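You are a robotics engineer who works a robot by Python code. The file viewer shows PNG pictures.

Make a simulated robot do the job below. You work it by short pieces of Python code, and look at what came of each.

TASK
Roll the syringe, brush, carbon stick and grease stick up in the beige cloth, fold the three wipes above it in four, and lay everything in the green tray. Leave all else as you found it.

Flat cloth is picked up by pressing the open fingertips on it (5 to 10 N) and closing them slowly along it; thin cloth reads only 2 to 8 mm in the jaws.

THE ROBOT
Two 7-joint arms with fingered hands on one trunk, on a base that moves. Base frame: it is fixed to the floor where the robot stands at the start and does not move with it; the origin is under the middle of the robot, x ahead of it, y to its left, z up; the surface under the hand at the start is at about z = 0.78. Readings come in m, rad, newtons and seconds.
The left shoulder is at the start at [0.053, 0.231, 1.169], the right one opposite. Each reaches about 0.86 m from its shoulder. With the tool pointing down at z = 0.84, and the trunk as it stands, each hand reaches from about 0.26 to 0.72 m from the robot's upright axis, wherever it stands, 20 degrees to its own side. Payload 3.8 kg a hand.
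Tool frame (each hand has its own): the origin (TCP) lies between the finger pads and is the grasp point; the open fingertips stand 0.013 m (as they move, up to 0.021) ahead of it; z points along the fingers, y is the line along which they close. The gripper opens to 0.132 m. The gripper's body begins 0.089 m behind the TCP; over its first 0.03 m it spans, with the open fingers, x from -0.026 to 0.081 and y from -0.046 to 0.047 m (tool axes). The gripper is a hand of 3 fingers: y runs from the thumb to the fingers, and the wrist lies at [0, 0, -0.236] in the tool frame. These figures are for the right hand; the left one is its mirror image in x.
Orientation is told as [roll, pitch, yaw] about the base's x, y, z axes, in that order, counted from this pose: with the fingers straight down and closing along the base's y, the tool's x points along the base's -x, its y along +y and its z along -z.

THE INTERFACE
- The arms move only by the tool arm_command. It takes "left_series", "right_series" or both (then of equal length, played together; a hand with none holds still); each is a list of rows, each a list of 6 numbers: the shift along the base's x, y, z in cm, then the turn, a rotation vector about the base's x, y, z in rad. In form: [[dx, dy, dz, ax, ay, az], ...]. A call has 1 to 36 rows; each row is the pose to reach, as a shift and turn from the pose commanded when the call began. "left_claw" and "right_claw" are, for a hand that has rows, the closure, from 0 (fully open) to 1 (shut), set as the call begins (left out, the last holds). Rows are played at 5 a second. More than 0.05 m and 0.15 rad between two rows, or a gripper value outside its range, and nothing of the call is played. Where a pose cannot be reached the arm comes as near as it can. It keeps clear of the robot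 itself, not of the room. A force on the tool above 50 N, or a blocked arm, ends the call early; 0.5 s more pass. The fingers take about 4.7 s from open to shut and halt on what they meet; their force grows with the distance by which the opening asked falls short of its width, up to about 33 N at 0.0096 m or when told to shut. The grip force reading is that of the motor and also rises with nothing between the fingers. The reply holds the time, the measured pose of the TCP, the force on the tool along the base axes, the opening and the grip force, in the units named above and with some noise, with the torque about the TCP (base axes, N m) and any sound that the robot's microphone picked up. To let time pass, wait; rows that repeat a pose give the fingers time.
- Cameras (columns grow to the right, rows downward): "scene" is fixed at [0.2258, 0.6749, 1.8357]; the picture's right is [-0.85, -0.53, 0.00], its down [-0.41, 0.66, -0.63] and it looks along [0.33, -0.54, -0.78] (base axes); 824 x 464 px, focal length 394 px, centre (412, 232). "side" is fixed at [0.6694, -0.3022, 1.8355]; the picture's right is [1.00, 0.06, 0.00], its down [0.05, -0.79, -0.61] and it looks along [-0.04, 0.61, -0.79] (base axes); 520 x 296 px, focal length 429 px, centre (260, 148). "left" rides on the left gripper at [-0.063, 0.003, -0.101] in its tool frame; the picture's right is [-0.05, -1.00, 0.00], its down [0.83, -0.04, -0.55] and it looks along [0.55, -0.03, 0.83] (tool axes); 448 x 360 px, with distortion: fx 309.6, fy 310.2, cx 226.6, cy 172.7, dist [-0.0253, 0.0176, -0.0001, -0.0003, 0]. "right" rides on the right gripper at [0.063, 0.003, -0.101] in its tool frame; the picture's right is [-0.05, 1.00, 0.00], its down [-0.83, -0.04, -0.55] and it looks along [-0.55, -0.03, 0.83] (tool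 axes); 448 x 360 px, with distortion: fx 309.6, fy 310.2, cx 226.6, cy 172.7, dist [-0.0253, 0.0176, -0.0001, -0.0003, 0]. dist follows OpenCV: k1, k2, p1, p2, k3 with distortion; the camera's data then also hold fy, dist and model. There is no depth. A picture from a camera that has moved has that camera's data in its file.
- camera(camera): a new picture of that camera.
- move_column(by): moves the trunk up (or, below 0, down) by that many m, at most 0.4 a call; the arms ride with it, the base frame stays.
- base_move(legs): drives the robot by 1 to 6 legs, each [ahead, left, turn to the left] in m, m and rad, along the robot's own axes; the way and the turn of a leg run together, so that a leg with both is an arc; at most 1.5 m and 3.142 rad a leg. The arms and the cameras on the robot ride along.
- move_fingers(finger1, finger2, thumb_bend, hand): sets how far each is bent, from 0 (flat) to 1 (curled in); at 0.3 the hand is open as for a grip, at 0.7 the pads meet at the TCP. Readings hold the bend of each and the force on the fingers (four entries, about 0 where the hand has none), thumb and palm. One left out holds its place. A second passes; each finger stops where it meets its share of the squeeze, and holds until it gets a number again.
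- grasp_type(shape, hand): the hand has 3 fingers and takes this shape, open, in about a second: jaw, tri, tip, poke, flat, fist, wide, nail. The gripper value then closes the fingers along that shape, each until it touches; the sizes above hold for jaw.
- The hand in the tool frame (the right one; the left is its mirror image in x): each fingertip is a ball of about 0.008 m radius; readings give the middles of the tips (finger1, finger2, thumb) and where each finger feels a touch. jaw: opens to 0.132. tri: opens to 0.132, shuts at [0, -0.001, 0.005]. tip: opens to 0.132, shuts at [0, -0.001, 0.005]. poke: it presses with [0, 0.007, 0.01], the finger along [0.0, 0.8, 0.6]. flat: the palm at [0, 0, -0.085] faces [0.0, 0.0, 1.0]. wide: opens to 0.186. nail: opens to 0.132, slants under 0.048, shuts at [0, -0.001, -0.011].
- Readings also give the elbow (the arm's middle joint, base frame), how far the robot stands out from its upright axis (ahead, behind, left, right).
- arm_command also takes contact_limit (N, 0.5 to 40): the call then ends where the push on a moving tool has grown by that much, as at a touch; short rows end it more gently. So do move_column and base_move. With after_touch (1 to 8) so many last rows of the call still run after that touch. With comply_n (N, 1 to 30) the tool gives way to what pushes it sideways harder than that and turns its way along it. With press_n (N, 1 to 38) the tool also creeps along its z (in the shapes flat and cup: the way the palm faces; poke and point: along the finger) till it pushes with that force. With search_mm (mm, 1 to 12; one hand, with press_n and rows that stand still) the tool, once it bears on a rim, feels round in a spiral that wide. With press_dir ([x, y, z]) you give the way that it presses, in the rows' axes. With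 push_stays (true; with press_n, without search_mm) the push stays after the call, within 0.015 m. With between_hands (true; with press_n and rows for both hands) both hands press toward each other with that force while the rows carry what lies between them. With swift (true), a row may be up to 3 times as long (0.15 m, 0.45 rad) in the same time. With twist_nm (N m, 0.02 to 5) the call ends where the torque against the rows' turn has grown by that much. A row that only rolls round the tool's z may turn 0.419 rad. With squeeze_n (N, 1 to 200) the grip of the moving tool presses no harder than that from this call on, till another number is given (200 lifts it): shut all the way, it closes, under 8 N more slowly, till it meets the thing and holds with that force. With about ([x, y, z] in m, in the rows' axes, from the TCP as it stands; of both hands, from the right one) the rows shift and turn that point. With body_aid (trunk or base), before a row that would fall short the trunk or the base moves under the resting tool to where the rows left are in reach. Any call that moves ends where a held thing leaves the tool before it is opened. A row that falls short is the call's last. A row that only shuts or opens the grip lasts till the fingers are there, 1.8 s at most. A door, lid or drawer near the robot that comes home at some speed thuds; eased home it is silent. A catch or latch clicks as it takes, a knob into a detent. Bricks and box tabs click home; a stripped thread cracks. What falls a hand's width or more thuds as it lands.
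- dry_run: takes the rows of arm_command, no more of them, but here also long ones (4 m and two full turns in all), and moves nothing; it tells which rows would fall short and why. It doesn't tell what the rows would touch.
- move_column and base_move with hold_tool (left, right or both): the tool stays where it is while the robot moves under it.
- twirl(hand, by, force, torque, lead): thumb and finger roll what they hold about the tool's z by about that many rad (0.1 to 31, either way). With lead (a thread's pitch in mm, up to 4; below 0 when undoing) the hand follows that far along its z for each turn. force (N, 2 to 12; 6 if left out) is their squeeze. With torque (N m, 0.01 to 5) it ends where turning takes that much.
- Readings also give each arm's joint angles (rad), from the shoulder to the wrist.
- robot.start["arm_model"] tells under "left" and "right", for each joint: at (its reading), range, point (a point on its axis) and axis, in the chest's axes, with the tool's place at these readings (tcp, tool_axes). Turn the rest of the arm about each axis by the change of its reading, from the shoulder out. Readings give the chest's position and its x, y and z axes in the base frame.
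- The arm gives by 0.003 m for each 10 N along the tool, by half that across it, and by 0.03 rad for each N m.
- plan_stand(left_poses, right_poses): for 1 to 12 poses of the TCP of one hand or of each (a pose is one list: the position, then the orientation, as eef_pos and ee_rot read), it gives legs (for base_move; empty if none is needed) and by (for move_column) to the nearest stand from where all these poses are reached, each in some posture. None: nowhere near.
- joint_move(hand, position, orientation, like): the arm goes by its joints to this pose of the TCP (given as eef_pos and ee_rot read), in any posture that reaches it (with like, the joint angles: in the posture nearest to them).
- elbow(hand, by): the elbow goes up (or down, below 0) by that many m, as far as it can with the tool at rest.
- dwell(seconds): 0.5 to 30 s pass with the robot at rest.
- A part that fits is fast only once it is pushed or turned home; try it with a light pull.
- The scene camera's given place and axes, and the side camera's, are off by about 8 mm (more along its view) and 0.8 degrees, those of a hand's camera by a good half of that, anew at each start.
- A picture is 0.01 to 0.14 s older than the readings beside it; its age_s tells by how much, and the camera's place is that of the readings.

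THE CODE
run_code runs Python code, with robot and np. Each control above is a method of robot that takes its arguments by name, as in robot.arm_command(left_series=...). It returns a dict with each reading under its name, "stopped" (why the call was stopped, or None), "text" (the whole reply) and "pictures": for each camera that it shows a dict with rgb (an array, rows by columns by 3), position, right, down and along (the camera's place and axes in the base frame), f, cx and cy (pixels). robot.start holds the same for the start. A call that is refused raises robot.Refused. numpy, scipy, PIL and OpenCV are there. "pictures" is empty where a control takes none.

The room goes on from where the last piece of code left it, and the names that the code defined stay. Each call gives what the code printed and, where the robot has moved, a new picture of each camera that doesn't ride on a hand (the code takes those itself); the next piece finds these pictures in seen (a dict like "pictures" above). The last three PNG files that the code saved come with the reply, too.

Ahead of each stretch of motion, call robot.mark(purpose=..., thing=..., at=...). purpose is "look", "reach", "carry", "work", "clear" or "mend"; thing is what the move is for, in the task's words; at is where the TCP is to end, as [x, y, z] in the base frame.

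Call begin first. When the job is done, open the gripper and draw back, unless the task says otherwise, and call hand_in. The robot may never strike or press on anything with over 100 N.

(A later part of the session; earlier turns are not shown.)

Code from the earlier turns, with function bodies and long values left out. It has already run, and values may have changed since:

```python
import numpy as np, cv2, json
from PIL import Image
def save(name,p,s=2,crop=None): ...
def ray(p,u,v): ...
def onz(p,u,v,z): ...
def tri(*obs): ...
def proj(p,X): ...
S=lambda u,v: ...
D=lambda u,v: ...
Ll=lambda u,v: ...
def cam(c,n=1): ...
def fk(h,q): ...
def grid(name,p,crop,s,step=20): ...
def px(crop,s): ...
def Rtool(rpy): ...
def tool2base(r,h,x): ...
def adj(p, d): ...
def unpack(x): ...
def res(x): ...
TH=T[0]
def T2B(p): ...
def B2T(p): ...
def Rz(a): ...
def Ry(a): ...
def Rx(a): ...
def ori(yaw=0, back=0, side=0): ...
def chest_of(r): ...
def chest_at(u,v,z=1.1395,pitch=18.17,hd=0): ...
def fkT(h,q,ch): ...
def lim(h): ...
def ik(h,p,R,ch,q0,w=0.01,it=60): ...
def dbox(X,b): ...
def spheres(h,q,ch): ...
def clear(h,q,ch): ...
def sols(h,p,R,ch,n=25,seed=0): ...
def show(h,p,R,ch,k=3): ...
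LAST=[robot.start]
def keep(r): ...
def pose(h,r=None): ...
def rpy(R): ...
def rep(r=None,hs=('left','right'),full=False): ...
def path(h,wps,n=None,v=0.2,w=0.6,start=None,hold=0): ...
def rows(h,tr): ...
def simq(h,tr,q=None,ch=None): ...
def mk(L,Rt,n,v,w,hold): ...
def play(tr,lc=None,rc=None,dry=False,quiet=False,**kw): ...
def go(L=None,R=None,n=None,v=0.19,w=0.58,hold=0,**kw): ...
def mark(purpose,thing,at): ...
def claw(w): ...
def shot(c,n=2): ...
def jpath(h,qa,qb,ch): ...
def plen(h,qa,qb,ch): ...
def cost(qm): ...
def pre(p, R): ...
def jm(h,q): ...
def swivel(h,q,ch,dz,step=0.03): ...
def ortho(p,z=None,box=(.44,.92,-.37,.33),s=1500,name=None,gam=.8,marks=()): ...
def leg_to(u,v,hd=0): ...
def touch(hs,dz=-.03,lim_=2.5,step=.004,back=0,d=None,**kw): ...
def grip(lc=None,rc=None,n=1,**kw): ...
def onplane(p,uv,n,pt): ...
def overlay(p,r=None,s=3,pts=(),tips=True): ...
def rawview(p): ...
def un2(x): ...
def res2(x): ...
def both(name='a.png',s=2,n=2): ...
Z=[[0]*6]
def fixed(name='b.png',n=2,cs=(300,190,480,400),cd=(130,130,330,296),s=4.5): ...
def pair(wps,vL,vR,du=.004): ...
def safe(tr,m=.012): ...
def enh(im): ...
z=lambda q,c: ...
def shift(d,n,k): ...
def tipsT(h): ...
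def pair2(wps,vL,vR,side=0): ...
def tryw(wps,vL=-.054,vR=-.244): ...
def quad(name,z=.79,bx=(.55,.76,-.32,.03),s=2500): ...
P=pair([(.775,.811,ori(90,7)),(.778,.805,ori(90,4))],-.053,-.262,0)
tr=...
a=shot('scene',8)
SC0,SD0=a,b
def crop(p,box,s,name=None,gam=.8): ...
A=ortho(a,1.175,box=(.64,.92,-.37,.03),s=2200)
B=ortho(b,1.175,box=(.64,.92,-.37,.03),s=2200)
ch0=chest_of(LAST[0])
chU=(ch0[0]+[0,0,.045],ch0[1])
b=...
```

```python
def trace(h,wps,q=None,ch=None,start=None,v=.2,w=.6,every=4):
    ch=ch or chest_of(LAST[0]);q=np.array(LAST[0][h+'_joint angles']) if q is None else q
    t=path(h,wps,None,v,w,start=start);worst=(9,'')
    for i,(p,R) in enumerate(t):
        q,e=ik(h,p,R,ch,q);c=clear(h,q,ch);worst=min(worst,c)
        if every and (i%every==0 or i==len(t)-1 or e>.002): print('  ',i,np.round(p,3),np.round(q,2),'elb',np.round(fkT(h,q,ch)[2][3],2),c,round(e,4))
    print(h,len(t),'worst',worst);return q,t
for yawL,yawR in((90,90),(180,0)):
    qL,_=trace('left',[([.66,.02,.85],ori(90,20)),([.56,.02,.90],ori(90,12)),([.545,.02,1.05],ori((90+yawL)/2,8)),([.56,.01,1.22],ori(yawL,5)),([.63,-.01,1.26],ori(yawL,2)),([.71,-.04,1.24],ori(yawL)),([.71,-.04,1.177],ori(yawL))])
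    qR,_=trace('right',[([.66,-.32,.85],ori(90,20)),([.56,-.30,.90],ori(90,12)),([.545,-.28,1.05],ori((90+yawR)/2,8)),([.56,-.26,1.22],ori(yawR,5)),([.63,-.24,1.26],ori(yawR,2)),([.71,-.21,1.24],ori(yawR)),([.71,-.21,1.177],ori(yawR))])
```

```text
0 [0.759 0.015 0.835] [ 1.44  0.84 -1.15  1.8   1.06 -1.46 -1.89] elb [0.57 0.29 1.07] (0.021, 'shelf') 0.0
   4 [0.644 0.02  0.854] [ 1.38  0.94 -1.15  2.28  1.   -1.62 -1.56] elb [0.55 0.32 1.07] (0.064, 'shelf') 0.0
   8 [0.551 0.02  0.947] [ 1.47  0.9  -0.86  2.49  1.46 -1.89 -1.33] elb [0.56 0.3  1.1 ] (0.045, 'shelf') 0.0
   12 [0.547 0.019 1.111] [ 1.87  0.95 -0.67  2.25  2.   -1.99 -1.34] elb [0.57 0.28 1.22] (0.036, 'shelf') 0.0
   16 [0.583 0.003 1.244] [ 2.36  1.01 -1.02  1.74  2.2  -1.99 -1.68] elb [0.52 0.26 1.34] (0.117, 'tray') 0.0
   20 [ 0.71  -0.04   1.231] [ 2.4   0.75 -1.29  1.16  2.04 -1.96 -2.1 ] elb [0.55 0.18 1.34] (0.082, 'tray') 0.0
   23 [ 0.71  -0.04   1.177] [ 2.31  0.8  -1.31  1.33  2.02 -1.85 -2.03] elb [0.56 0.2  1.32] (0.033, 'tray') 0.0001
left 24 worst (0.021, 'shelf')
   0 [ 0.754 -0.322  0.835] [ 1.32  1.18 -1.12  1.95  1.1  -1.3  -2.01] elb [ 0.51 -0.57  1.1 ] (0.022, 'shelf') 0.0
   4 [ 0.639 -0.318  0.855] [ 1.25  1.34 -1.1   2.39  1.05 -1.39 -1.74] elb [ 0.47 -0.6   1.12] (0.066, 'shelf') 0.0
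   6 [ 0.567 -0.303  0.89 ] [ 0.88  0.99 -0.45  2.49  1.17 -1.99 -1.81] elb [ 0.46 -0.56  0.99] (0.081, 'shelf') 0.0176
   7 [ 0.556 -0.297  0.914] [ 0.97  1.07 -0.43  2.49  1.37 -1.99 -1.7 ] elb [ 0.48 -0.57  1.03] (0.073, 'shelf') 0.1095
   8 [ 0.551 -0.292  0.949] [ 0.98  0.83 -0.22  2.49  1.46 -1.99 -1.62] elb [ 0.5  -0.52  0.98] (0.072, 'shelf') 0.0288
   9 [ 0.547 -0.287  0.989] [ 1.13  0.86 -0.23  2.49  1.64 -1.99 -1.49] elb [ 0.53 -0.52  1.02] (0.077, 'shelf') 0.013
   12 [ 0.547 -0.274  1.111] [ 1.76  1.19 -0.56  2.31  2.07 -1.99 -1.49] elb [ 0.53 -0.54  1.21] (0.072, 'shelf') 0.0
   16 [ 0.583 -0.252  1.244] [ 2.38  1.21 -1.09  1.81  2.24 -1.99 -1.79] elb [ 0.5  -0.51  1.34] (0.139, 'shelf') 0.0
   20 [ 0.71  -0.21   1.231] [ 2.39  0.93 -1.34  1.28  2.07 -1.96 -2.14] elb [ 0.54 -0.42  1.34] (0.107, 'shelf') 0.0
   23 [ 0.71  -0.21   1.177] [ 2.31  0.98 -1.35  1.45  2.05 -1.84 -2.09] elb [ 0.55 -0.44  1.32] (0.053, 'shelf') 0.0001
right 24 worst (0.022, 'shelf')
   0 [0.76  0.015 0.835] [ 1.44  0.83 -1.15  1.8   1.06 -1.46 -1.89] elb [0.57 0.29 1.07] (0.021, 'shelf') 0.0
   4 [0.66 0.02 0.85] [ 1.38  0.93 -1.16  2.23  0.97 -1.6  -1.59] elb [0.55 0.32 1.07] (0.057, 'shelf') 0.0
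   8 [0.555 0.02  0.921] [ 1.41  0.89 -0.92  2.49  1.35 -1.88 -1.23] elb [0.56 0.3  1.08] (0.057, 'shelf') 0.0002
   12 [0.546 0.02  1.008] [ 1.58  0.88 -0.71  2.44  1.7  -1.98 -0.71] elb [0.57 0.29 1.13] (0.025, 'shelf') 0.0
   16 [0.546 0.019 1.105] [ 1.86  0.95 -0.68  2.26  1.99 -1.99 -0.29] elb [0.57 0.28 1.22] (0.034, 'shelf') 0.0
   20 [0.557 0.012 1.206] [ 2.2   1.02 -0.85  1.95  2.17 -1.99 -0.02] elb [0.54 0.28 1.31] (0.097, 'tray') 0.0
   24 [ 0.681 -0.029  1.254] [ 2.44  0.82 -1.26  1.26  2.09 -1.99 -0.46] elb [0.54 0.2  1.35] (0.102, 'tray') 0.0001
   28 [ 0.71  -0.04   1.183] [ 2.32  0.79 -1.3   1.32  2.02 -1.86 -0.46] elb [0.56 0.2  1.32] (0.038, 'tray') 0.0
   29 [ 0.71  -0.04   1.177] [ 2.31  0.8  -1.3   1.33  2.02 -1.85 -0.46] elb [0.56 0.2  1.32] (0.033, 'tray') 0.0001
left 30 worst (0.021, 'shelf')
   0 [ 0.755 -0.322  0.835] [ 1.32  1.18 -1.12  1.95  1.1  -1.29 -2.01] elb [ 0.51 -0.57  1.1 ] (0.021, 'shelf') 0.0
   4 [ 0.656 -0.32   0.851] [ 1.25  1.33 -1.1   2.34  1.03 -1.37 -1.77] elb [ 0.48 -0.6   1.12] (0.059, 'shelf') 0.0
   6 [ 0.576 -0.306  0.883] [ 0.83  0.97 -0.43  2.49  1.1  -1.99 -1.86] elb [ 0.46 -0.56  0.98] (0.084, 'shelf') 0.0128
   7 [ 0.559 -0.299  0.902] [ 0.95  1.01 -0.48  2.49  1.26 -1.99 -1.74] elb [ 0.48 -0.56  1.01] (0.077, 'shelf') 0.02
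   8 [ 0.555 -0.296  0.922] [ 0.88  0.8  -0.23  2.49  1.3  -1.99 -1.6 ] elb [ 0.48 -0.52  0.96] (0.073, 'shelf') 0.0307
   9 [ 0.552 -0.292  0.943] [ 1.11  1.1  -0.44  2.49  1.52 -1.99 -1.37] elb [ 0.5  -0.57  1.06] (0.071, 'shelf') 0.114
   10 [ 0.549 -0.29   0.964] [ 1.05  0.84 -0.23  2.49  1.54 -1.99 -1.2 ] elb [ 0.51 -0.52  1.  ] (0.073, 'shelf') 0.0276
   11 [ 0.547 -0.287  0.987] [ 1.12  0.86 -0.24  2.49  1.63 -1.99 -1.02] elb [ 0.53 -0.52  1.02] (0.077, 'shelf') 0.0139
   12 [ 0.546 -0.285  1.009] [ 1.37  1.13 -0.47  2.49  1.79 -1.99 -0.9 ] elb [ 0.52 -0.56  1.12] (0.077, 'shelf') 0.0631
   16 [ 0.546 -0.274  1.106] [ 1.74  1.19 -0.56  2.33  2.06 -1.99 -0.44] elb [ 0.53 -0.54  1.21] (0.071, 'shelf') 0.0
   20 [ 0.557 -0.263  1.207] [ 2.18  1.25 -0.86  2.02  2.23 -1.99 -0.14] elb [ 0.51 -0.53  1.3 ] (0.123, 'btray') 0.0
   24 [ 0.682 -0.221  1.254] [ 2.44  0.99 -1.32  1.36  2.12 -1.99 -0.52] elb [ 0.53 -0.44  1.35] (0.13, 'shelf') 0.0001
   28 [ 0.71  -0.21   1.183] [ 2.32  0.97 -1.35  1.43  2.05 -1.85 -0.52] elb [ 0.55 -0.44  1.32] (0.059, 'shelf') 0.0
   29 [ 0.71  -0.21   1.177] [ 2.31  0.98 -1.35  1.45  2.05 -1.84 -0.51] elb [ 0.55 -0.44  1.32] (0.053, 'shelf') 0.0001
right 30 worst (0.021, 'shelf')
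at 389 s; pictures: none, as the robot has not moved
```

```python
ch0=chest_of(LAST[0])
for du in(-.06,-.09):
    chB=(ch0[0]+[du,0,0],ch0[1]);print('=====',du)
    sL=(pose('left')[0]+[du,0,0],pose('left')[1]);sR=(pose('right')[0]+[du,0,0],pose('right')[1])
    qR,_=trace('right',[([.58,-.31,.87],ori(90,16)),([.55,-.30,.93],ori(90,12)),([.545,-.30,1.05],ori(90,10)),([.56,-.30,1.22],ori(90,8)),([.63,-.30,1.26],ori(90,4)),([.72,-.305,1.24],ori(90)),([.72,-.305,1.177],ori(90))],ch=chB,start=sR,every=4)
    qR,_=trace('right',[([.70,-.29,1.28],ori(90,10)),([.58,-.25,1.36],ori(90,20)),([.52,-.22,1.30],ori(90,15)),([.52,-.21,1.1],ori(90,10)),([.54,-.21,.95],ori(90,5)),([.68,-.21,.84],ori(90,10)),([.52,-.21,.81],ori(90,0))],q=qR,ch=chB,start=(np.array([.72,-.305,1.177]),ori(90)),every=4)
    qL,_=trace('left',[([.58,.02,.87],ori(90,16)),([.55,.03,.93],ori(90,12)),([.545,.05,1.05],ori(90,10)),([.56,.1,1.25],ori(90,12)),([.63,.15,1.33],ori(90,14)),([.72,.2,1.28],ori(90,15)),([.80,.2,1.185],ori(90,15))],ch=chB,start=sL,every=4)
```

```text
===== -0.06
   0 [ 0.693 -0.321  0.835] [ 1.32  1.18 -1.12  1.95  1.1  -1.3  -2.01] elb [ 0.45 -0.57  1.1 ] (0.042, 'shelf') 0.0
   4 [ 0.583 -0.311  0.868] [ 1.3   1.32 -1.08  2.36  1.15 -1.43 -1.76] elb [ 0.42 -0.59  1.12] (0.103, 'shelf') 0.0
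   8 [ 0.546 -0.3    1.004] [ 1.6   1.38 -0.88  2.38  1.68 -1.65 -1.75] elb [ 0.43 -0.59  1.19] (0.089, 'shelf') 0.0
   12 [ 0.55 -0.3   1.16] [ 1.94  1.32 -0.78  2.06  2.   -1.96 -1.82] elb [ 0.44 -0.56  1.26] (0.103, 'shelf') 0.0
   16 [ 0.628 -0.3    1.26 ] [ 2.46  1.18 -1.37  1.43  2.08 -1.99 -2.24] elb [ 0.44 -0.49  1.35] (0.12, 'btray') 0.0001
   20 [ 0.72  -0.305  1.204] [ 2.37  1.   -1.53  1.06  2.01 -1.91 -2.51] elb [ 0.48 -0.45  1.33] (0.059, 'btray') 0.0
   22 [ 0.72  -0.305  1.177] [ 2.32  1.03 -1.54  1.16  2.01 -1.85 -2.48] elb [ 0.48 -0.46  1.32] (0.035, 'btray') 0.0001
right 23 worst (0.035, 'btray')
   0 [ 0.72  -0.305  1.182] [ 2.33  1.03 -1.54  1.15  2.01 -1.85 -2.48] elb [ 0.48 -0.46  1.32] (0.039, 'btray') 0.0
   4 [ 0.702 -0.291  1.275] [ 2.5   1.03 -1.5   1.13  1.98 -1.91 -2.45] elb [ 0.45 -0.45  1.36] (0.129, 'btray') 0.0
   8 [ 0.583 -0.251  1.36 ] [ 2.75  1.12 -1.4   1.44  2.07 -1.97 -2.12] elb [ 0.39 -0.47  1.41] (0.244, 'btray') 0.0
   12 [ 0.52  -0.215  1.248] [ 2.67  1.21 -1.4   1.91  2.22 -1.76 -1.79] elb [ 0.4  -0.49  1.39] (0.188, 'shelf') 0.0
   16 [ 0.52  -0.21   1.089] [ 2.45  1.22 -1.52  2.26  2.03 -1.43 -1.63] elb [ 0.43 -0.5   1.34] (0.111, 'shelf') 0.0
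   20 [ 0.544 -0.21   0.94 ] [ 2.16  1.1  -1.71  2.27  1.68 -1.21 -1.56] elb [ 0.49 -0.49  1.28] (0.087, 'shelf') 0.0
   24 [ 0.678 -0.21   0.844] [ 1.95  0.91 -1.8   1.81  1.5  -1.06 -1.8 ] elb [ 0.53 -0.45  1.21] (0.007, 'shelf') 0.0
   28 [ 0.58  -0.21   0.812] [ 1.91  0.94 -1.84  2.04  1.46 -1.05 -1.62] elb [ 0.52 -0.47  1.2 ] (0.061, 'shelf') 0.0
   31 [ 0.52 -0.21  0.81] [ 1.9   0.95 -1.85  2.22  1.4  -1.06 -1.45] elb [ 0.52 -0.47  1.2 ] (0.078, 'shelf') 0.0001
right 32 worst (0.007, 'shelf')
   0 [0.698 0.015 0.835] [ 1.44  0.84 -1.15  1.8   1.06 -1.47 -1.89] elb [0.51 0.29 1.07] (0.035, 'shelf') 0.0
   4 [0.589 0.019 0.864] [ 1.41  0.94 -1.12  2.23  1.09 -1.62 -1.6 ] elb [0.49 0.32 1.08] (0.098, 'shelf') 0.0
   8 [0.546 0.041 0.999] [ 1.62  1.06 -0.86  2.32  1.6  -1.8  -1.56] elb [0.49 0.33 1.16] (0.09, 'shelf') 0.0
   12 [0.549 0.072 1.154] [ 1.93  1.17 -0.73  2.07  1.94 -1.99 -1.7 ] elb [0.47 0.33 1.25] (0.099, 'tray') 0.0
   16 [0.581 0.119 1.294] [ 2.53  1.29 -1.28  1.62  2.08 -1.99 -2.14] elb [0.4  0.33 1.36] (0.167, 'tray') 0.0001
   20 [0.698 0.195 1.297] [ 2.53  1.21 -1.52  1.15  1.91 -1.9  -2.62] elb [0.42 0.31 1.36] (0.138, 'tray') 0.0
   24 [0.789 0.2   1.202] [ 2.32  1.09 -1.56  1.    1.85 -1.68 -2.74] elb [0.46 0.29 1.32] (0.044, 'tray') 0.0
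   26 [0.8   0.2   1.185] [ 2.29  1.08 -1.57  0.98  1.84 -1.64 -2.75] elb [0.47 0.29 1.31] (0.026, 'tray') 0.0
left 27 worst (0.026, 'tray')
===== -0.09
   0 [ 0.663 -0.321  0.836] [ 1.32  1.18 -1.12  1.95  1.1  -1.3  -2.01] elb [ 0.42 -0.57  1.1 ] (0.06, 'shelf') 0.0
   4 [ 0.564 -0.305  0.89 ] [ 1.37  1.3  -1.05  2.3   1.26 -1.47 -1.8 ] elb [ 0.4  -0.59  1.13] (0.108, 'shelf') 0.0
   8 [ 0.545 -0.3    1.037] [ 1.67  1.35 -0.87  2.23  1.73 -1.72 -1.83] elb [ 0.41 -0.58  1.2 ] (0.086, 'shelf') 0.0
   12 [ 0.554 -0.3    1.192] [ 2.07  1.28 -0.91  1.86  1.98 -1.99 -1.95] elb [ 0.42 -0.54  1.28] (0.115, 'btray') 0.0
   16 [ 0.667 -0.301  1.257] [ 2.45  1.01 -1.48  1.07  2.   -1.99 -2.48] elb [ 0.44 -0.45  1.35] (0.11, 'btray') 0.0002
   20 [ 0.72  -0.305  1.184] [ 2.35  0.92 -1.61  0.92  2.02 -1.86 -2.61] elb [ 0.46 -0.42  1.32] (0.041, 'btray') 0.0
   21 [ 0.72  -0.305  1.177] [ 2.34  0.93 -1.61  0.95  2.02 -1.84 -2.6 ] elb [ 0.46 -0.43  1.32] (0.035, 'btray') 0.0001
right 22 worst (0.035, 'btray')
   0 [ 0.72  -0.305  1.182] [ 2.34  0.93 -1.61  0.95  2.01 -1.85 -2.6 ] elb [ 0.46 -0.43  1.32] (0.039, 'btray') 0.0
   4 [ 0.702 -0.291  1.275] [ 2.51  0.94 -1.58  0.94  1.98 -1.89 -2.57] elb [ 0.44 -0.42  1.36] (0.129, 'btray') 0.0
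   8 [ 0.583 -0.251  1.36 ] [ 2.77  1.08 -1.5   1.35  2.06 -1.92 -2.21] elb [ 0.37 -0.45  1.41] (0.244, 'btray') 0.0
   12 [ 0.52  -0.215  1.248] [ 2.69  1.18 -1.49  1.83  2.19 -1.73 -1.88] elb [ 0.37 -0.48  1.39] (0.188, 'shelf') 0.0
   16 [ 0.52  -0.21   1.089] [ 2.47  1.2  -1.61  2.16  2.01 -1.41 -1.72] elb [ 0.41 -0.5   1.35] (0.111, 'shelf') 0.0
   20 [ 0.544 -0.21   0.94 ] [ 2.2   1.08 -1.78  2.17  1.72 -1.17 -1.66] elb [ 0.46 -0.48  1.28] (0.087, 'shelf') 0.0
   24 [ 0.678 -0.21   0.844] [ 1.97  0.87 -1.84  1.67  1.58 -1.02 -1.91] elb [ 0.5  -0.44  1.21] (0.01, 'shelf') 0.0
   28 [ 0.58  -0.21   0.812] [ 1.95  0.91 -1.88  1.93  1.54 -1.01 -1.72] elb [ 0.5  -0.45  1.2 ] (0.069, 'shelf') 0.0
   31 [ 0.52 -0.21  0.81] [ 1.95  0.93 -1.9   2.11  1.48 -1.01 -1.56] elb [ 0.49 -0.46  1.21] (0.09, 'table') 0.0001
right 32 worst (0.01, 'shelf')
   0 [0.669 0.015 0.835] [ 1.44  0.83 -1.15  1.8   1.06 -1.47 -1.89] elb [0.48 0.29 1.07] (0.05, 'shelf') 0.0
   4 [0.574 0.021 0.876] [ 1.43  0.94 -1.1   2.18  1.14 -1.62 -1.65] elb [0.46 0.32 1.09] (0.107, 'shelf') 0.0
   8 [0.545 0.044 1.019] [ 1.66  1.07 -0.86  2.2   1.62 -1.81 -1.67] elb [0.46 0.33 1.17] (0.087, 'shelf') 0.0
   12 [0.55  0.075 1.169] [ 1.98  1.16 -0.8   1.95  1.89 -1.99 -1.81] elb [0.44 0.33 1.26] (0.104, 'tray') 0.0
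   16 [0.588 0.124 1.302] [ 2.53  1.23 -1.33  1.46  2.01 -1.99 -2.25] elb [0.38 0.31 1.36] (0.171, 'tray') 0.0001
   20 [0.702 0.196 1.294] [ 2.48  1.11 -1.5   0.97  1.85 -1.89 -2.72] elb [0.41 0.28 1.36] (0.135, 'tray') 0.0
   24 [0.789 0.2   1.202] [ 2.29  0.96 -1.53  0.74  1.81 -1.7  -2.87] elb [0.46 0.25 1.31] (0.043, 'tray') 0.0
   26 [0.8   0.2   1.185] [ 2.26  0.94 -1.53  0.71  1.8  -1.67 -2.88] elb [0.46 0.25 1.3 ] (0.026, 'tray') 0.0
left 27 worst (0.026, 'tray')
at 389 s; pictures: none, as the robot has not moved
```

```python
mark('reach','white wipe',[.722,-.305,1.177])
r=keep(robot.base_move(legs=[leg_to(.160,-.096)]));rep(r);print(B2T(np.r_[r['robot x, y, heading'][:2],0]),r['robot x, y, heading'][2]-TH)
Rr=[([.585,-.31,.87],ori(90,16)),([.555,-.30,.93],ori(90,12)),([.55,-.30,1.05],ori(90,10)),([.565,-.30,1.21],ori(90,8)),([.62,-.305,1.265],ori(90,6)),([.695,-.305,1.27],ori(90,3))]
L=[([.64,.03,.86],ori(90,14)),([.59,.05,.90],ori(90,8))]
tr=mk(L,Rr,None,.2,.6,0)
tr['left']=path('left',L,12,hold=len(tr['right'])-12)
if safe(tr):
    play(tr,lc=claw(.032),rc=claw(.032))
    pr=shot('right',3);crop(pr,(0,0,448,360),3,'h.png')
```

```text
t 390.1 stopped None 
  left [0.698  0.0115 0.8344] z [ 0.29 -0.   -0.96] y [-0.96  0.01 -0.29] F [-0.1 -0.3  0.2] w 0.06 gf 0.1 ff [0.1, 0.0, 0.1, 0.0, 0.0, 0.0] 
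     q [ 1.44  0.83 -1.15  1.78  1.06 -1.46 -1.9 ] elb [0.5  0.28 1.07] (0.035, 'shelf')
  right [ 0.6916 -0.3248  0.8349] z [ 0.32  0.   -0.95] y [-0.95  0.01 -0.32] F [ 0.   0.1 -0.9] w 0.0592 gf 0.0 ff [0.0, 0.1, 0.0, 0.1, 0.1, 0.1] 
     q [ 1.32  1.17 -1.12  1.92  1.1  -1.29 -2.03] elb [ 0.44 -0.57  1.1 ] (0.044, 'shelf')
[ 0.161  -0.0934  0.    ] 0.0054966344301655146
  sim left 20 (array([ 1.45,  1.04, -1.02,  2.14,  1.36, -1.64, -1.76]), array([0.48, 0.34, 1.11]), (0.036, 'shelf'), np.float64(0.0002))
  sim right 20 (array([ 2.5 ,  0.97, -1.56,  0.97,  2.03, -1.99, -2.54]), array([ 0.45, -0.43,  1.36]), (0.057, 'shelf'), np.float64(0.0001))
t 394.6 stopped None 
  left [0.589  0.0498 0.9001] z [ 0.14  0.   -0.99] y [-0.99 -0.   -0.14] F [0.  0.  0.4] w 0.0322 gf 0.0 ff [0.1, 0.1, 0.0, 0.0, 0.0, 0.0] 
     q [ 1.45  1.04 -1.02  2.15  1.35 -1.64 -1.76] elb [0.48 0.34 1.11] (0.059, 'shelf')
  right [ 0.6941 -0.3051  1.2697] z [ 0.05  0.   -1.  ] y [-1.    0.   -0.05] F [ 0.4 -0.3  0. ] w 0.0319 gf 0.0 ff [0.0, 0.1, 0.0, 0.1, 0.0, 0.0] 
     q [ 2.5   0.98 -1.56  0.98  2.04 -1.98 -2.54] elb [ 0.45 -0.43  1.36] (0.12, 'btray')
  >> left joints allow a turn about the tool's z of: [1.222, -4.887] | right joints allow a turn about the tool's z of: [5.76, -0.349]
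at 395 s; pictures: scene, side, h.png
```

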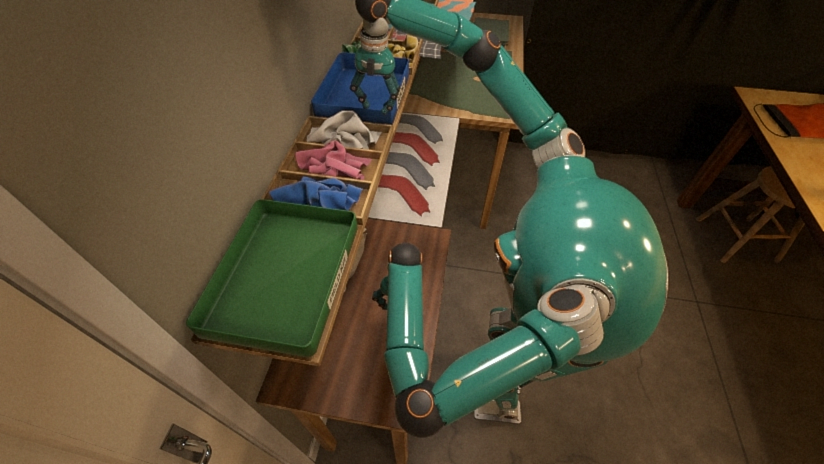

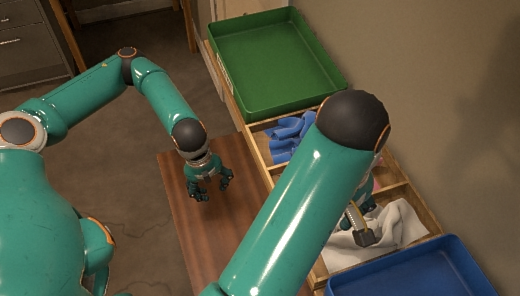

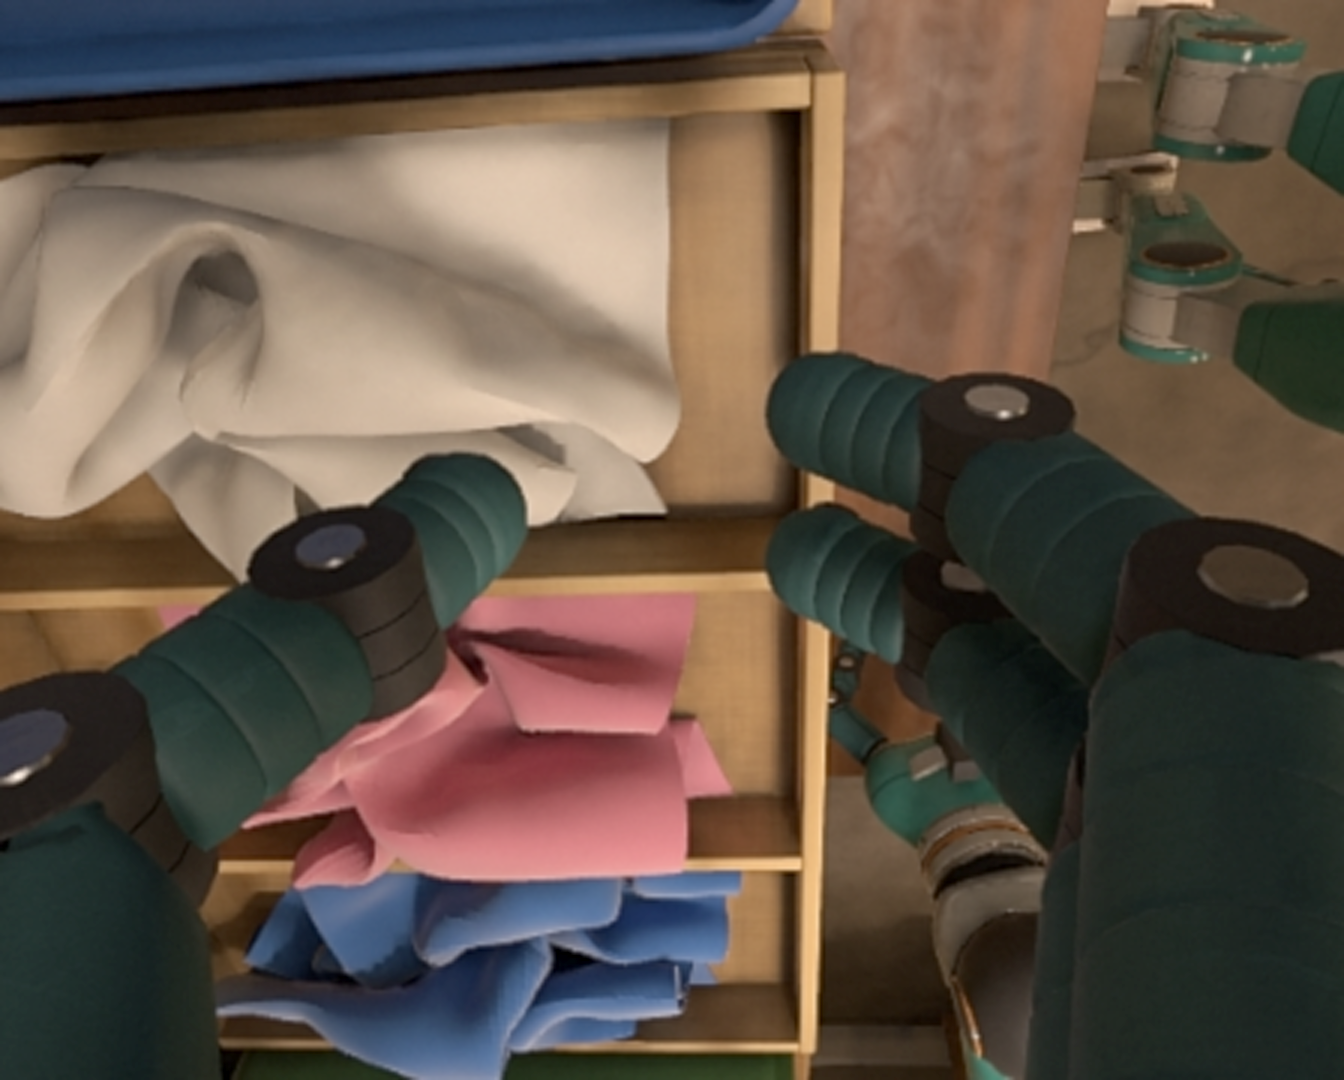

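```python
A=ortho(pr,1.165,box=(.64,.84,-.37,-.20),s=4500);B=ortho(pr,1.184,box=(.64,.84,-.37,-.20),s=4500);C=ortho(SC0,1.165,box=(.64,.84,-.37,-.20),s=4500)
Image.fromarray(np.hstack([A,B,C])).save('a.png')
print(pr['position'])
# bin corner (outer top, near right) and floor line by triangulation with fixed cameras
print('front rim inner corner',onz(pr,810/3,103/3,1.184),'divider',onz(pr,800/3,580/3,1.184))
print(tri((pr,666/3,513/3),(SD0,245+462/7,90+935/7)))
print(tri((pr,733/3,794/3),(SD0,245+242/7,90+596/7)))
print(tri((pr,845/3,72/3),(SD0,245+480/7,90+1355/7),(SC0,260+1345/10,100+245/10)))
```

```text
[ 0.6797 -0.3705  1.37  ]
front rim inner corner [ 0.6676 -0.3393  1.184 ] divider [ 0.6688 -0.229   1.184 ]
(array([ 0.7006, -0.2486,  1.1808]), [0.0008584510967057176, 0.0008584510967056511])
(array([ 0.6889, -0.1323,  1.1697]), [0.0003722248552467582, 0.0003722248552467596])
(array([ 0.6601, -0.3458,  1.1854]), [0.001962991933545109, 0.0009561510636552671, 0.0015251490001440958])
at 395 s; pictures: none, as the robot has not moved
```

```python
A=ortho(pr,1.168,box=(.64,.82,-.36,-.21),s=4000);C=ortho(SC0,1.168,box=(.64,.82,-.36,-.21),s=4000);B=ortho(SD0,1.168,box=(.64,.82,-.36,-.21),s=4000)
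Image.fromarray(np.hstack([A,B,C])).save('d.png');print(A.shape)
```

```text
(720, 600, 3)
at 395 s; pictures: d.png
```

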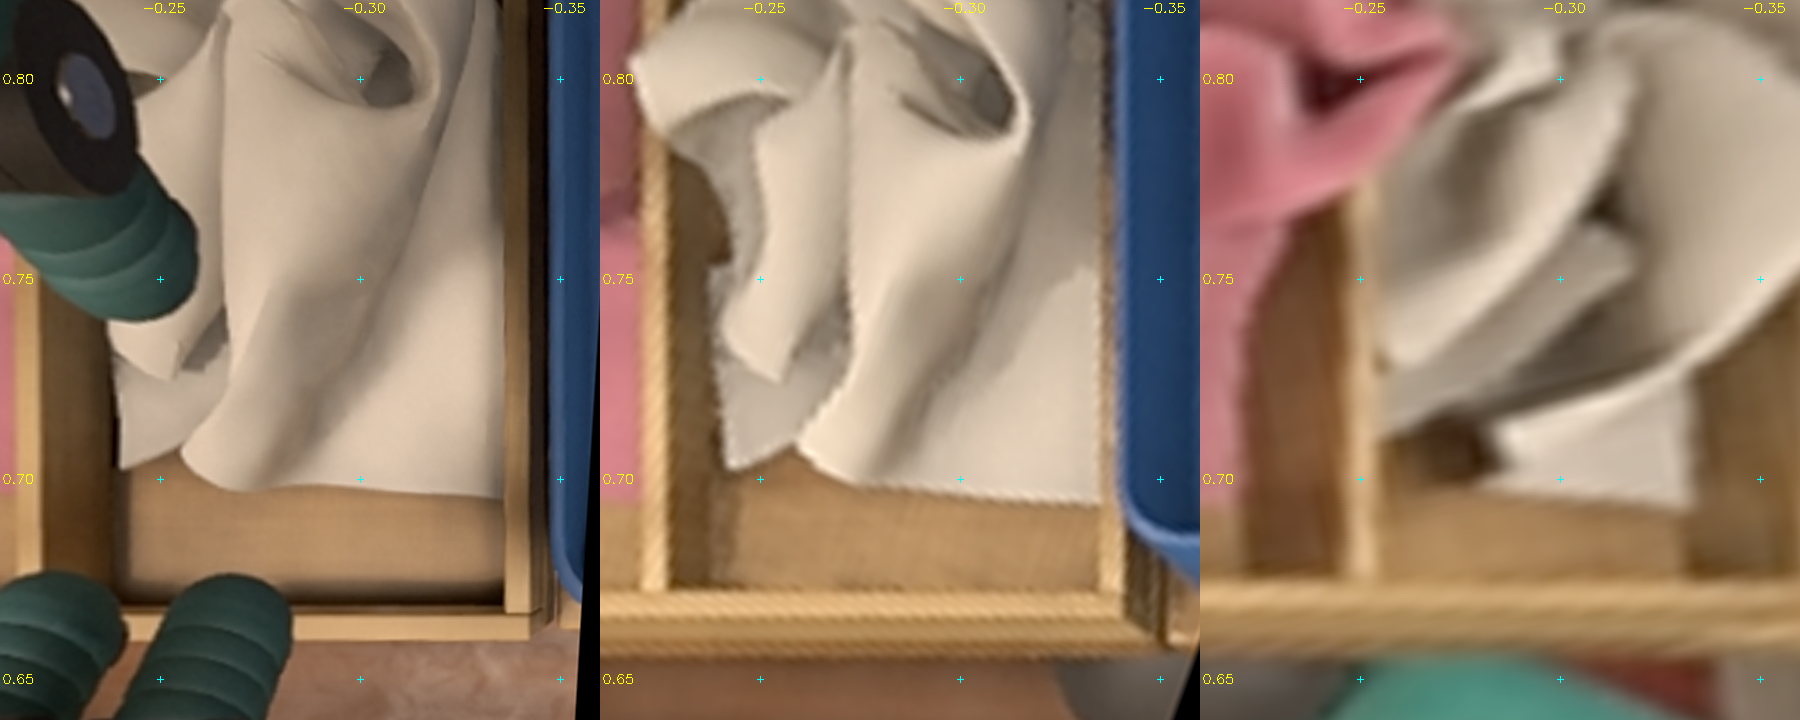

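```python
tr=mk(None,[([.708,-.310,1.24],ori(90,1)),([.7165,-.312,1.205],ori(90,0)),([.7165,-.312,1.192],ori(90,0))],None,.10,.4,0)
if safe(tr):
    play(tr,rc=claw(.029))
    pr=shot('right',2);crop(pr,(0,0,448,360),2,'g.png')
    touch(('right',),dz=-.022,lim_=3,step=.004)
    pr=shot('right',2);crop(pr,(0,0,448,360),2,'h.png');print(tipsT('right'))
```

```text
sim right 6 (array([ 2.37,  1.  , -1.59,  1.07,  2.03, -1.87, -2.54]), array([ 0.47, -0.45,  1.33]), (0.045, 'btray'), np.float64(0.0001))
t 396.1 stopped None 
  right [ 0.7168 -0.3118  1.1921] z [-0. -0. -1.] y [-1.  0.  0.] F [ 0.3 -0.6  0.5] w 0.0281 gf 0.0 ff [0.0, 0.0, 0.1, 0.1, 0.1, 0.1] 
     q [ 2.37  1.   -1.59  1.07  2.03 -1.87 -2.54] elb [ 0.47 -0.45  1.33] (0.046, 'btray')
  >> right joints allow a turn about the tool's z of: [5.76, -0.524]
t 397.9 stopped stopped in row 6 (right hand): the force on the tool changed by as much as was asked; the commanded pose now lies on the row's line, as far along as the tool got 
  right [ 0.7165 -0.3114  1.1779] z [ 0.   -0.01 -1.  ] y [-1.  0. -0.] F [ 0.1 -0.1  1.8] w 0.0284 gf 0.0 ff [0.0, 0.0, 0.1, 0.0, 0.0, 0.0] 
     q [ 2.35  1.02 -1.58  1.12  2.02 -1.84 -2.51] elb [ 0.47 -0.46  1.32] (0.033, 'btray')
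  >> right joints allow a turn about the tool's z of: [5.76, -0.524] | stopped in row 6 (right hand): the force on the tool changed by as much as was asked; the commanded pose now lies on the row's line, as far along as the tool got
[array([ 0.6939, -0.3227,  1.1729]), array([ 0.6947, -0.2996,  1.1724]), array([ 0.7406, -0.3121,  1.1741])]
at 398 s; pictures: scene, side, g.png, h.png
```

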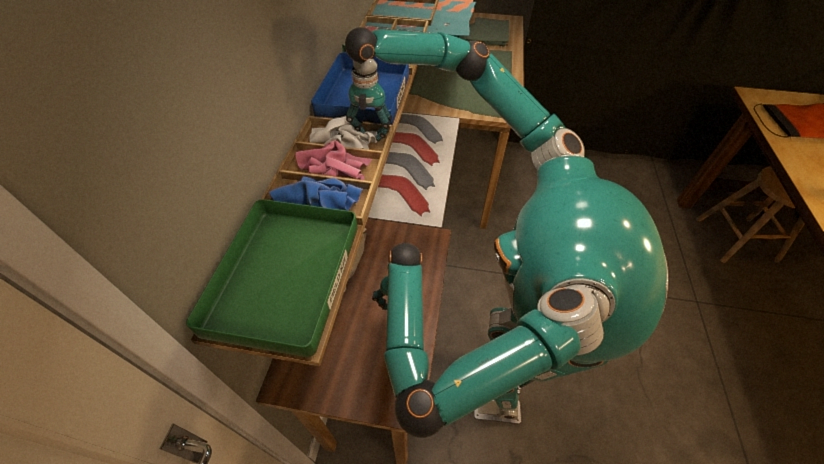

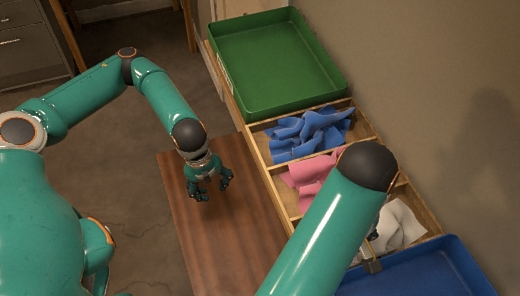

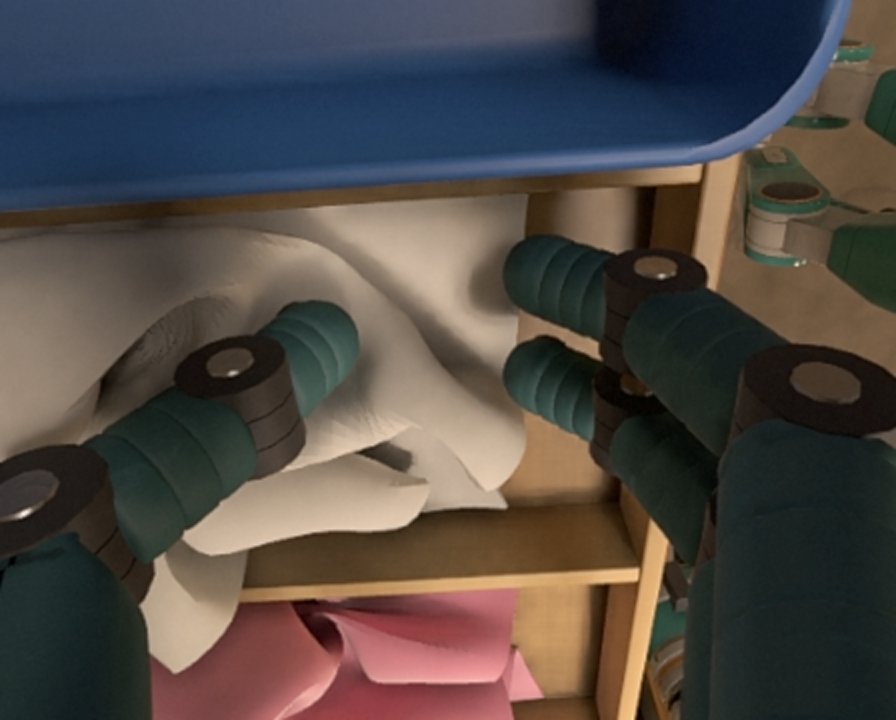

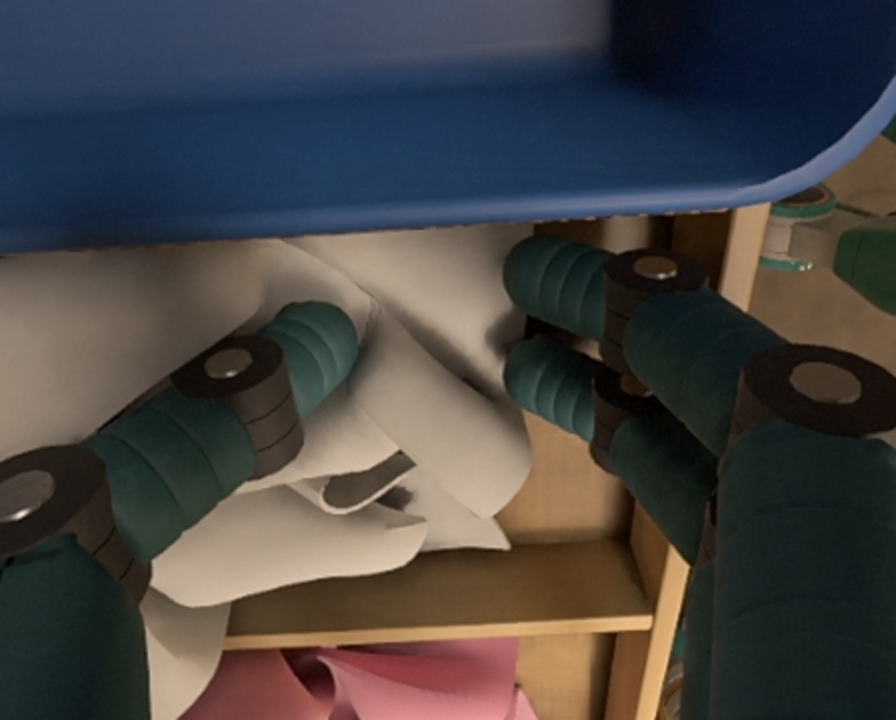

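```python
r=keep(robot.arm_command(right_series=Z*3,press_n=6));rep(r,('right',))
r=keep(robot.arm_command(right_series=Z*7,press_n=6,right_claw=1.,squeeze_n=20));rep(r,('right',))
pr=shot('right',2);crop(pr,(0,0,448,360),2,'g.png')
mark('carry','white wipe',[.55,-.22,.95])
tr=mk(None,[([.718,-.309,1.20],ori(90,0)),([.715,-.298,1.255],ori(90,3))],None,.08,.4,0)
if safe(tr):
    play(tr)
    pr=shot('right',2);crop(pr,(0,0,448,360),2,'h.png')
    a=shot('scene',2);crop(a,(270,70,420,200),7,'f.png')
```

```text
t 398.9 stopped None 
  right [ 0.7169 -0.3117  1.1774] z [ 0.   -0.01 -1.  ] y [-1.  0. -0.] F [-0.2 -0.7  5.2] w 0.0293 gf 0.1 ff [0.0, 0.1, 0.0, 0.0, 0.1, 0.0] 
     q [ 2.34  1.02 -1.58  1.13  2.02 -1.83 -2.51] elb [ 0.47 -0.46  1.32] (0.033, 'btray')
  >> right joints allow a turn about the tool's z of: [5.76, -0.524]
t 401.8 stopped None 
  right [ 0.7164 -0.3116  1.178 ] z [ 0. -0. -1.] y [-1.  0. -0.] F [ 1.  -1.1  6.2] w 0.0 gf 19.8 ff [0.1, 0.0, 0.1, 0.0, 0.0, 0.0] 
     q [ 2.34  1.02 -1.58  1.12  2.02 -1.84 -2.51] elb [ 0.47 -0.46  1.32] (0.033, 'btray')
  >> right joints allow a turn about the tool's z of: [5.76, -0.524]
  sim right 7 (array([ 2.46,  0.92, -1.57,  0.9 ,  2.01, -1.96, -2.58]), array([ 0.47, -0.42,  1.35]), (0.049, 'btray'), np.float64(0.0))
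t 403.7 stopped None 
  right [ 0.7155 -0.2983  1.2521] z [ 0.04 -0.   -1.  ] y [-1.    0.   -0.04] F [ 0.  -0.4 -0.2] w 0.0 gf 20.1 ff [0.0, 0.0, 0.0, 0.1, 0.0, 0.0] 
     q [ 2.44  0.92 -1.53  0.9   1.98 -1.97 -2.57] elb [ 0.47 -0.42  1.35] (0.106, 'btray')
  >> right joints allow a turn about the tool's z of: [5.76, -0.349]
at 404 s; pictures: scene, side, g.png, h.png, f.png
```

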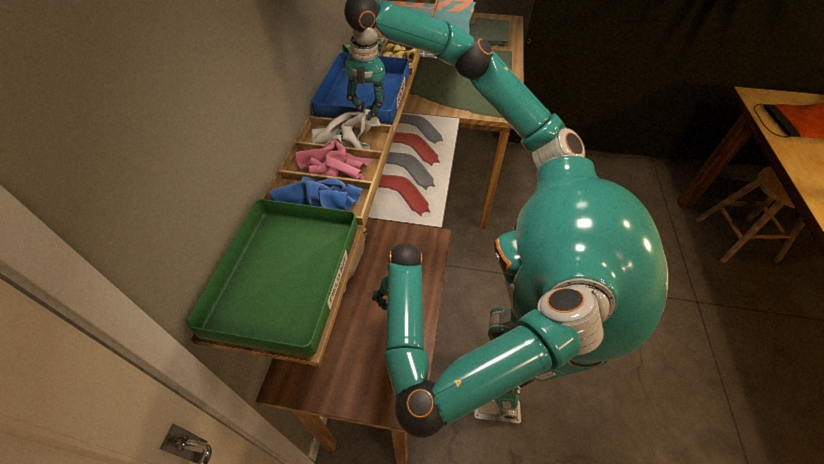

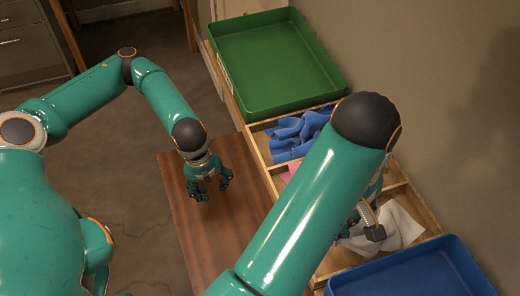

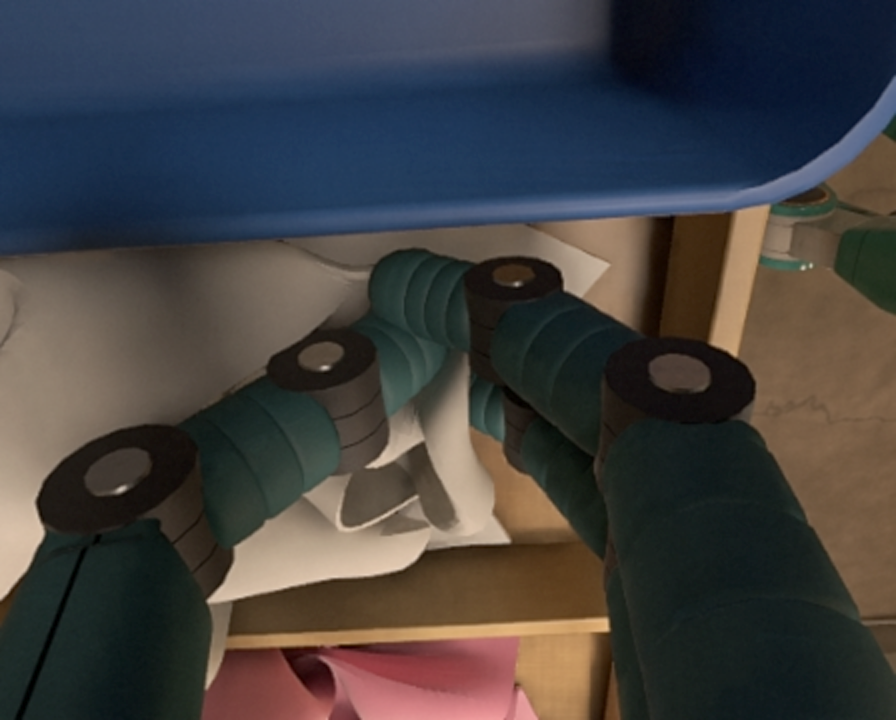

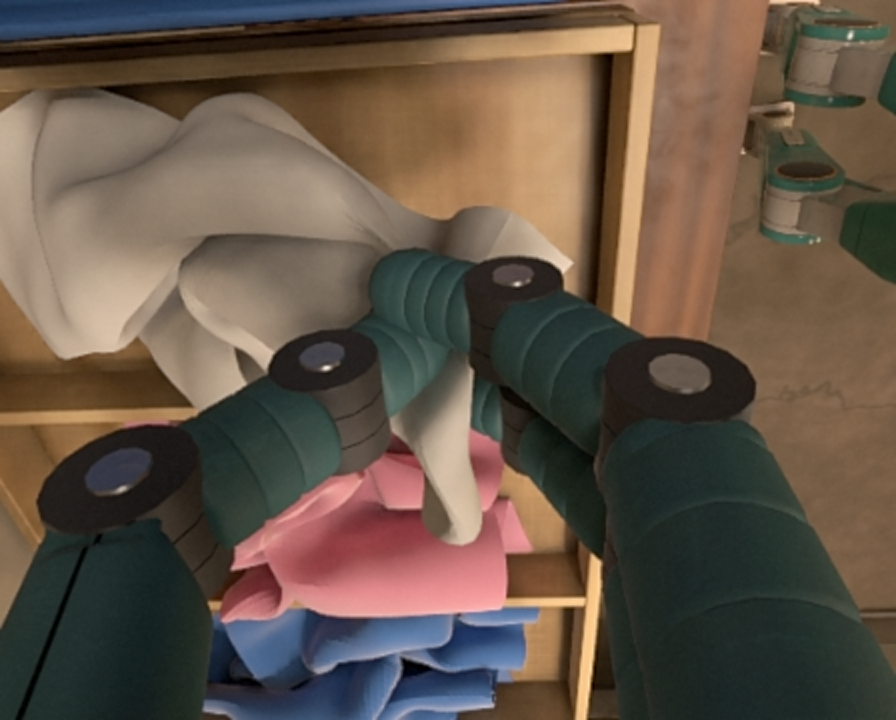

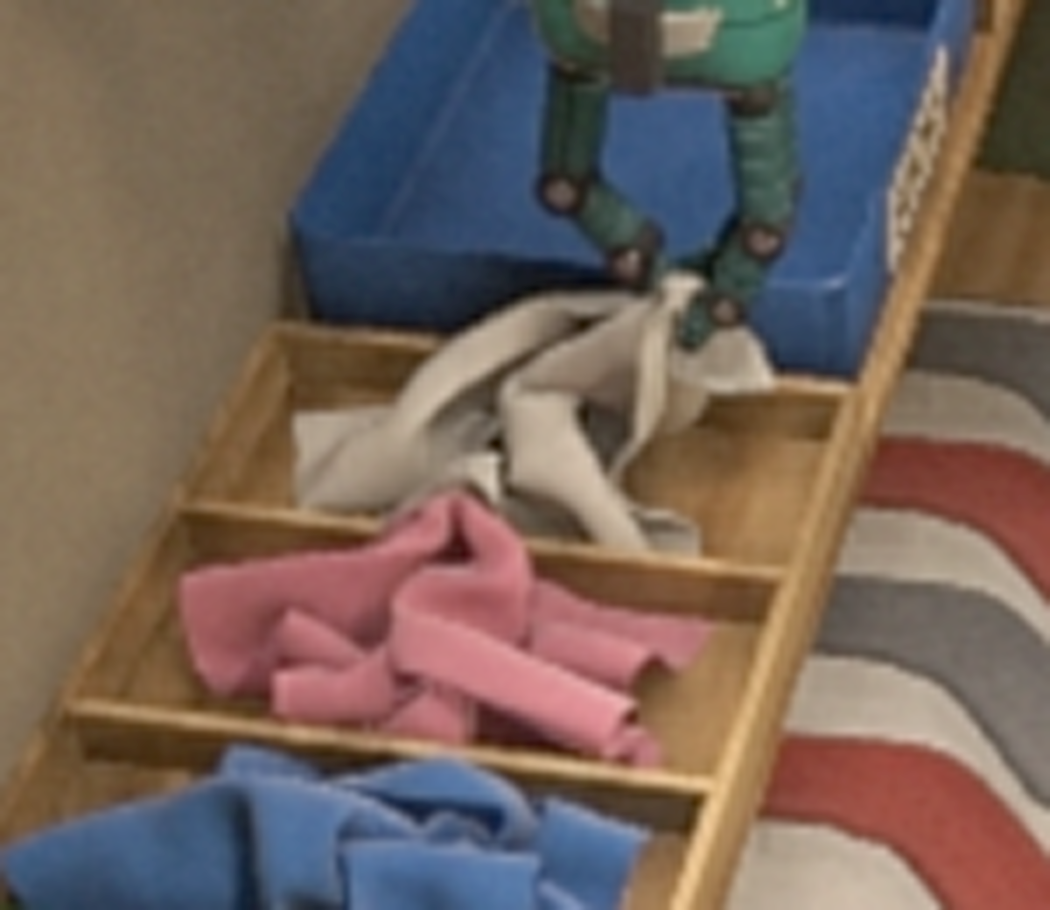

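```python
Rr=[([.70,-.295,1.32],ori(90,10)),([.63,-.29,1.385],ori(90,22)),([.55,-.27,1.36],ori(90,20)),([.52,-.22,1.25],ori(90,14)),([.52,-.16,1.10],ori(90,8))]
tr=mk(None,Rr,None,.19,.6,0)
if safe(tr):
    play(tr)
    pl,pr=both('h.png');fixed('f.png',cs=(330,150,490,340),cd=(130,130,330,296),s=5)
```

```text
sim right 18 (array([ 2.52,  1.04, -1.57,  2.1 ,  2.09, -1.4 , -1.62]), array([ 0.44, -0.45,  1.36]), (0.109, 'shelf'), np.float64(0.0001))
t 408.1 stopped None 
  right [ 0.5199 -0.1604  1.0997] z [ 0.14  0.   -0.99] y [-0.99 -0.   -0.14] F [ 0.3 -0.2 -0.5] w 0.0 gf 20.2 ff [0.1, 0.0, 0.0, 0.0, 0.0, 0.0] 
     q [ 2.51  1.05 -1.57  2.11  2.09 -1.4  -1.62] elb [ 0.44 -0.46  1.36] (0.109, 'shelf')
  >> right joints allow a turn about the tool's z of: [4.887, -1.396]
at 413 s; pictures: scene, side, h.png, f.png
```

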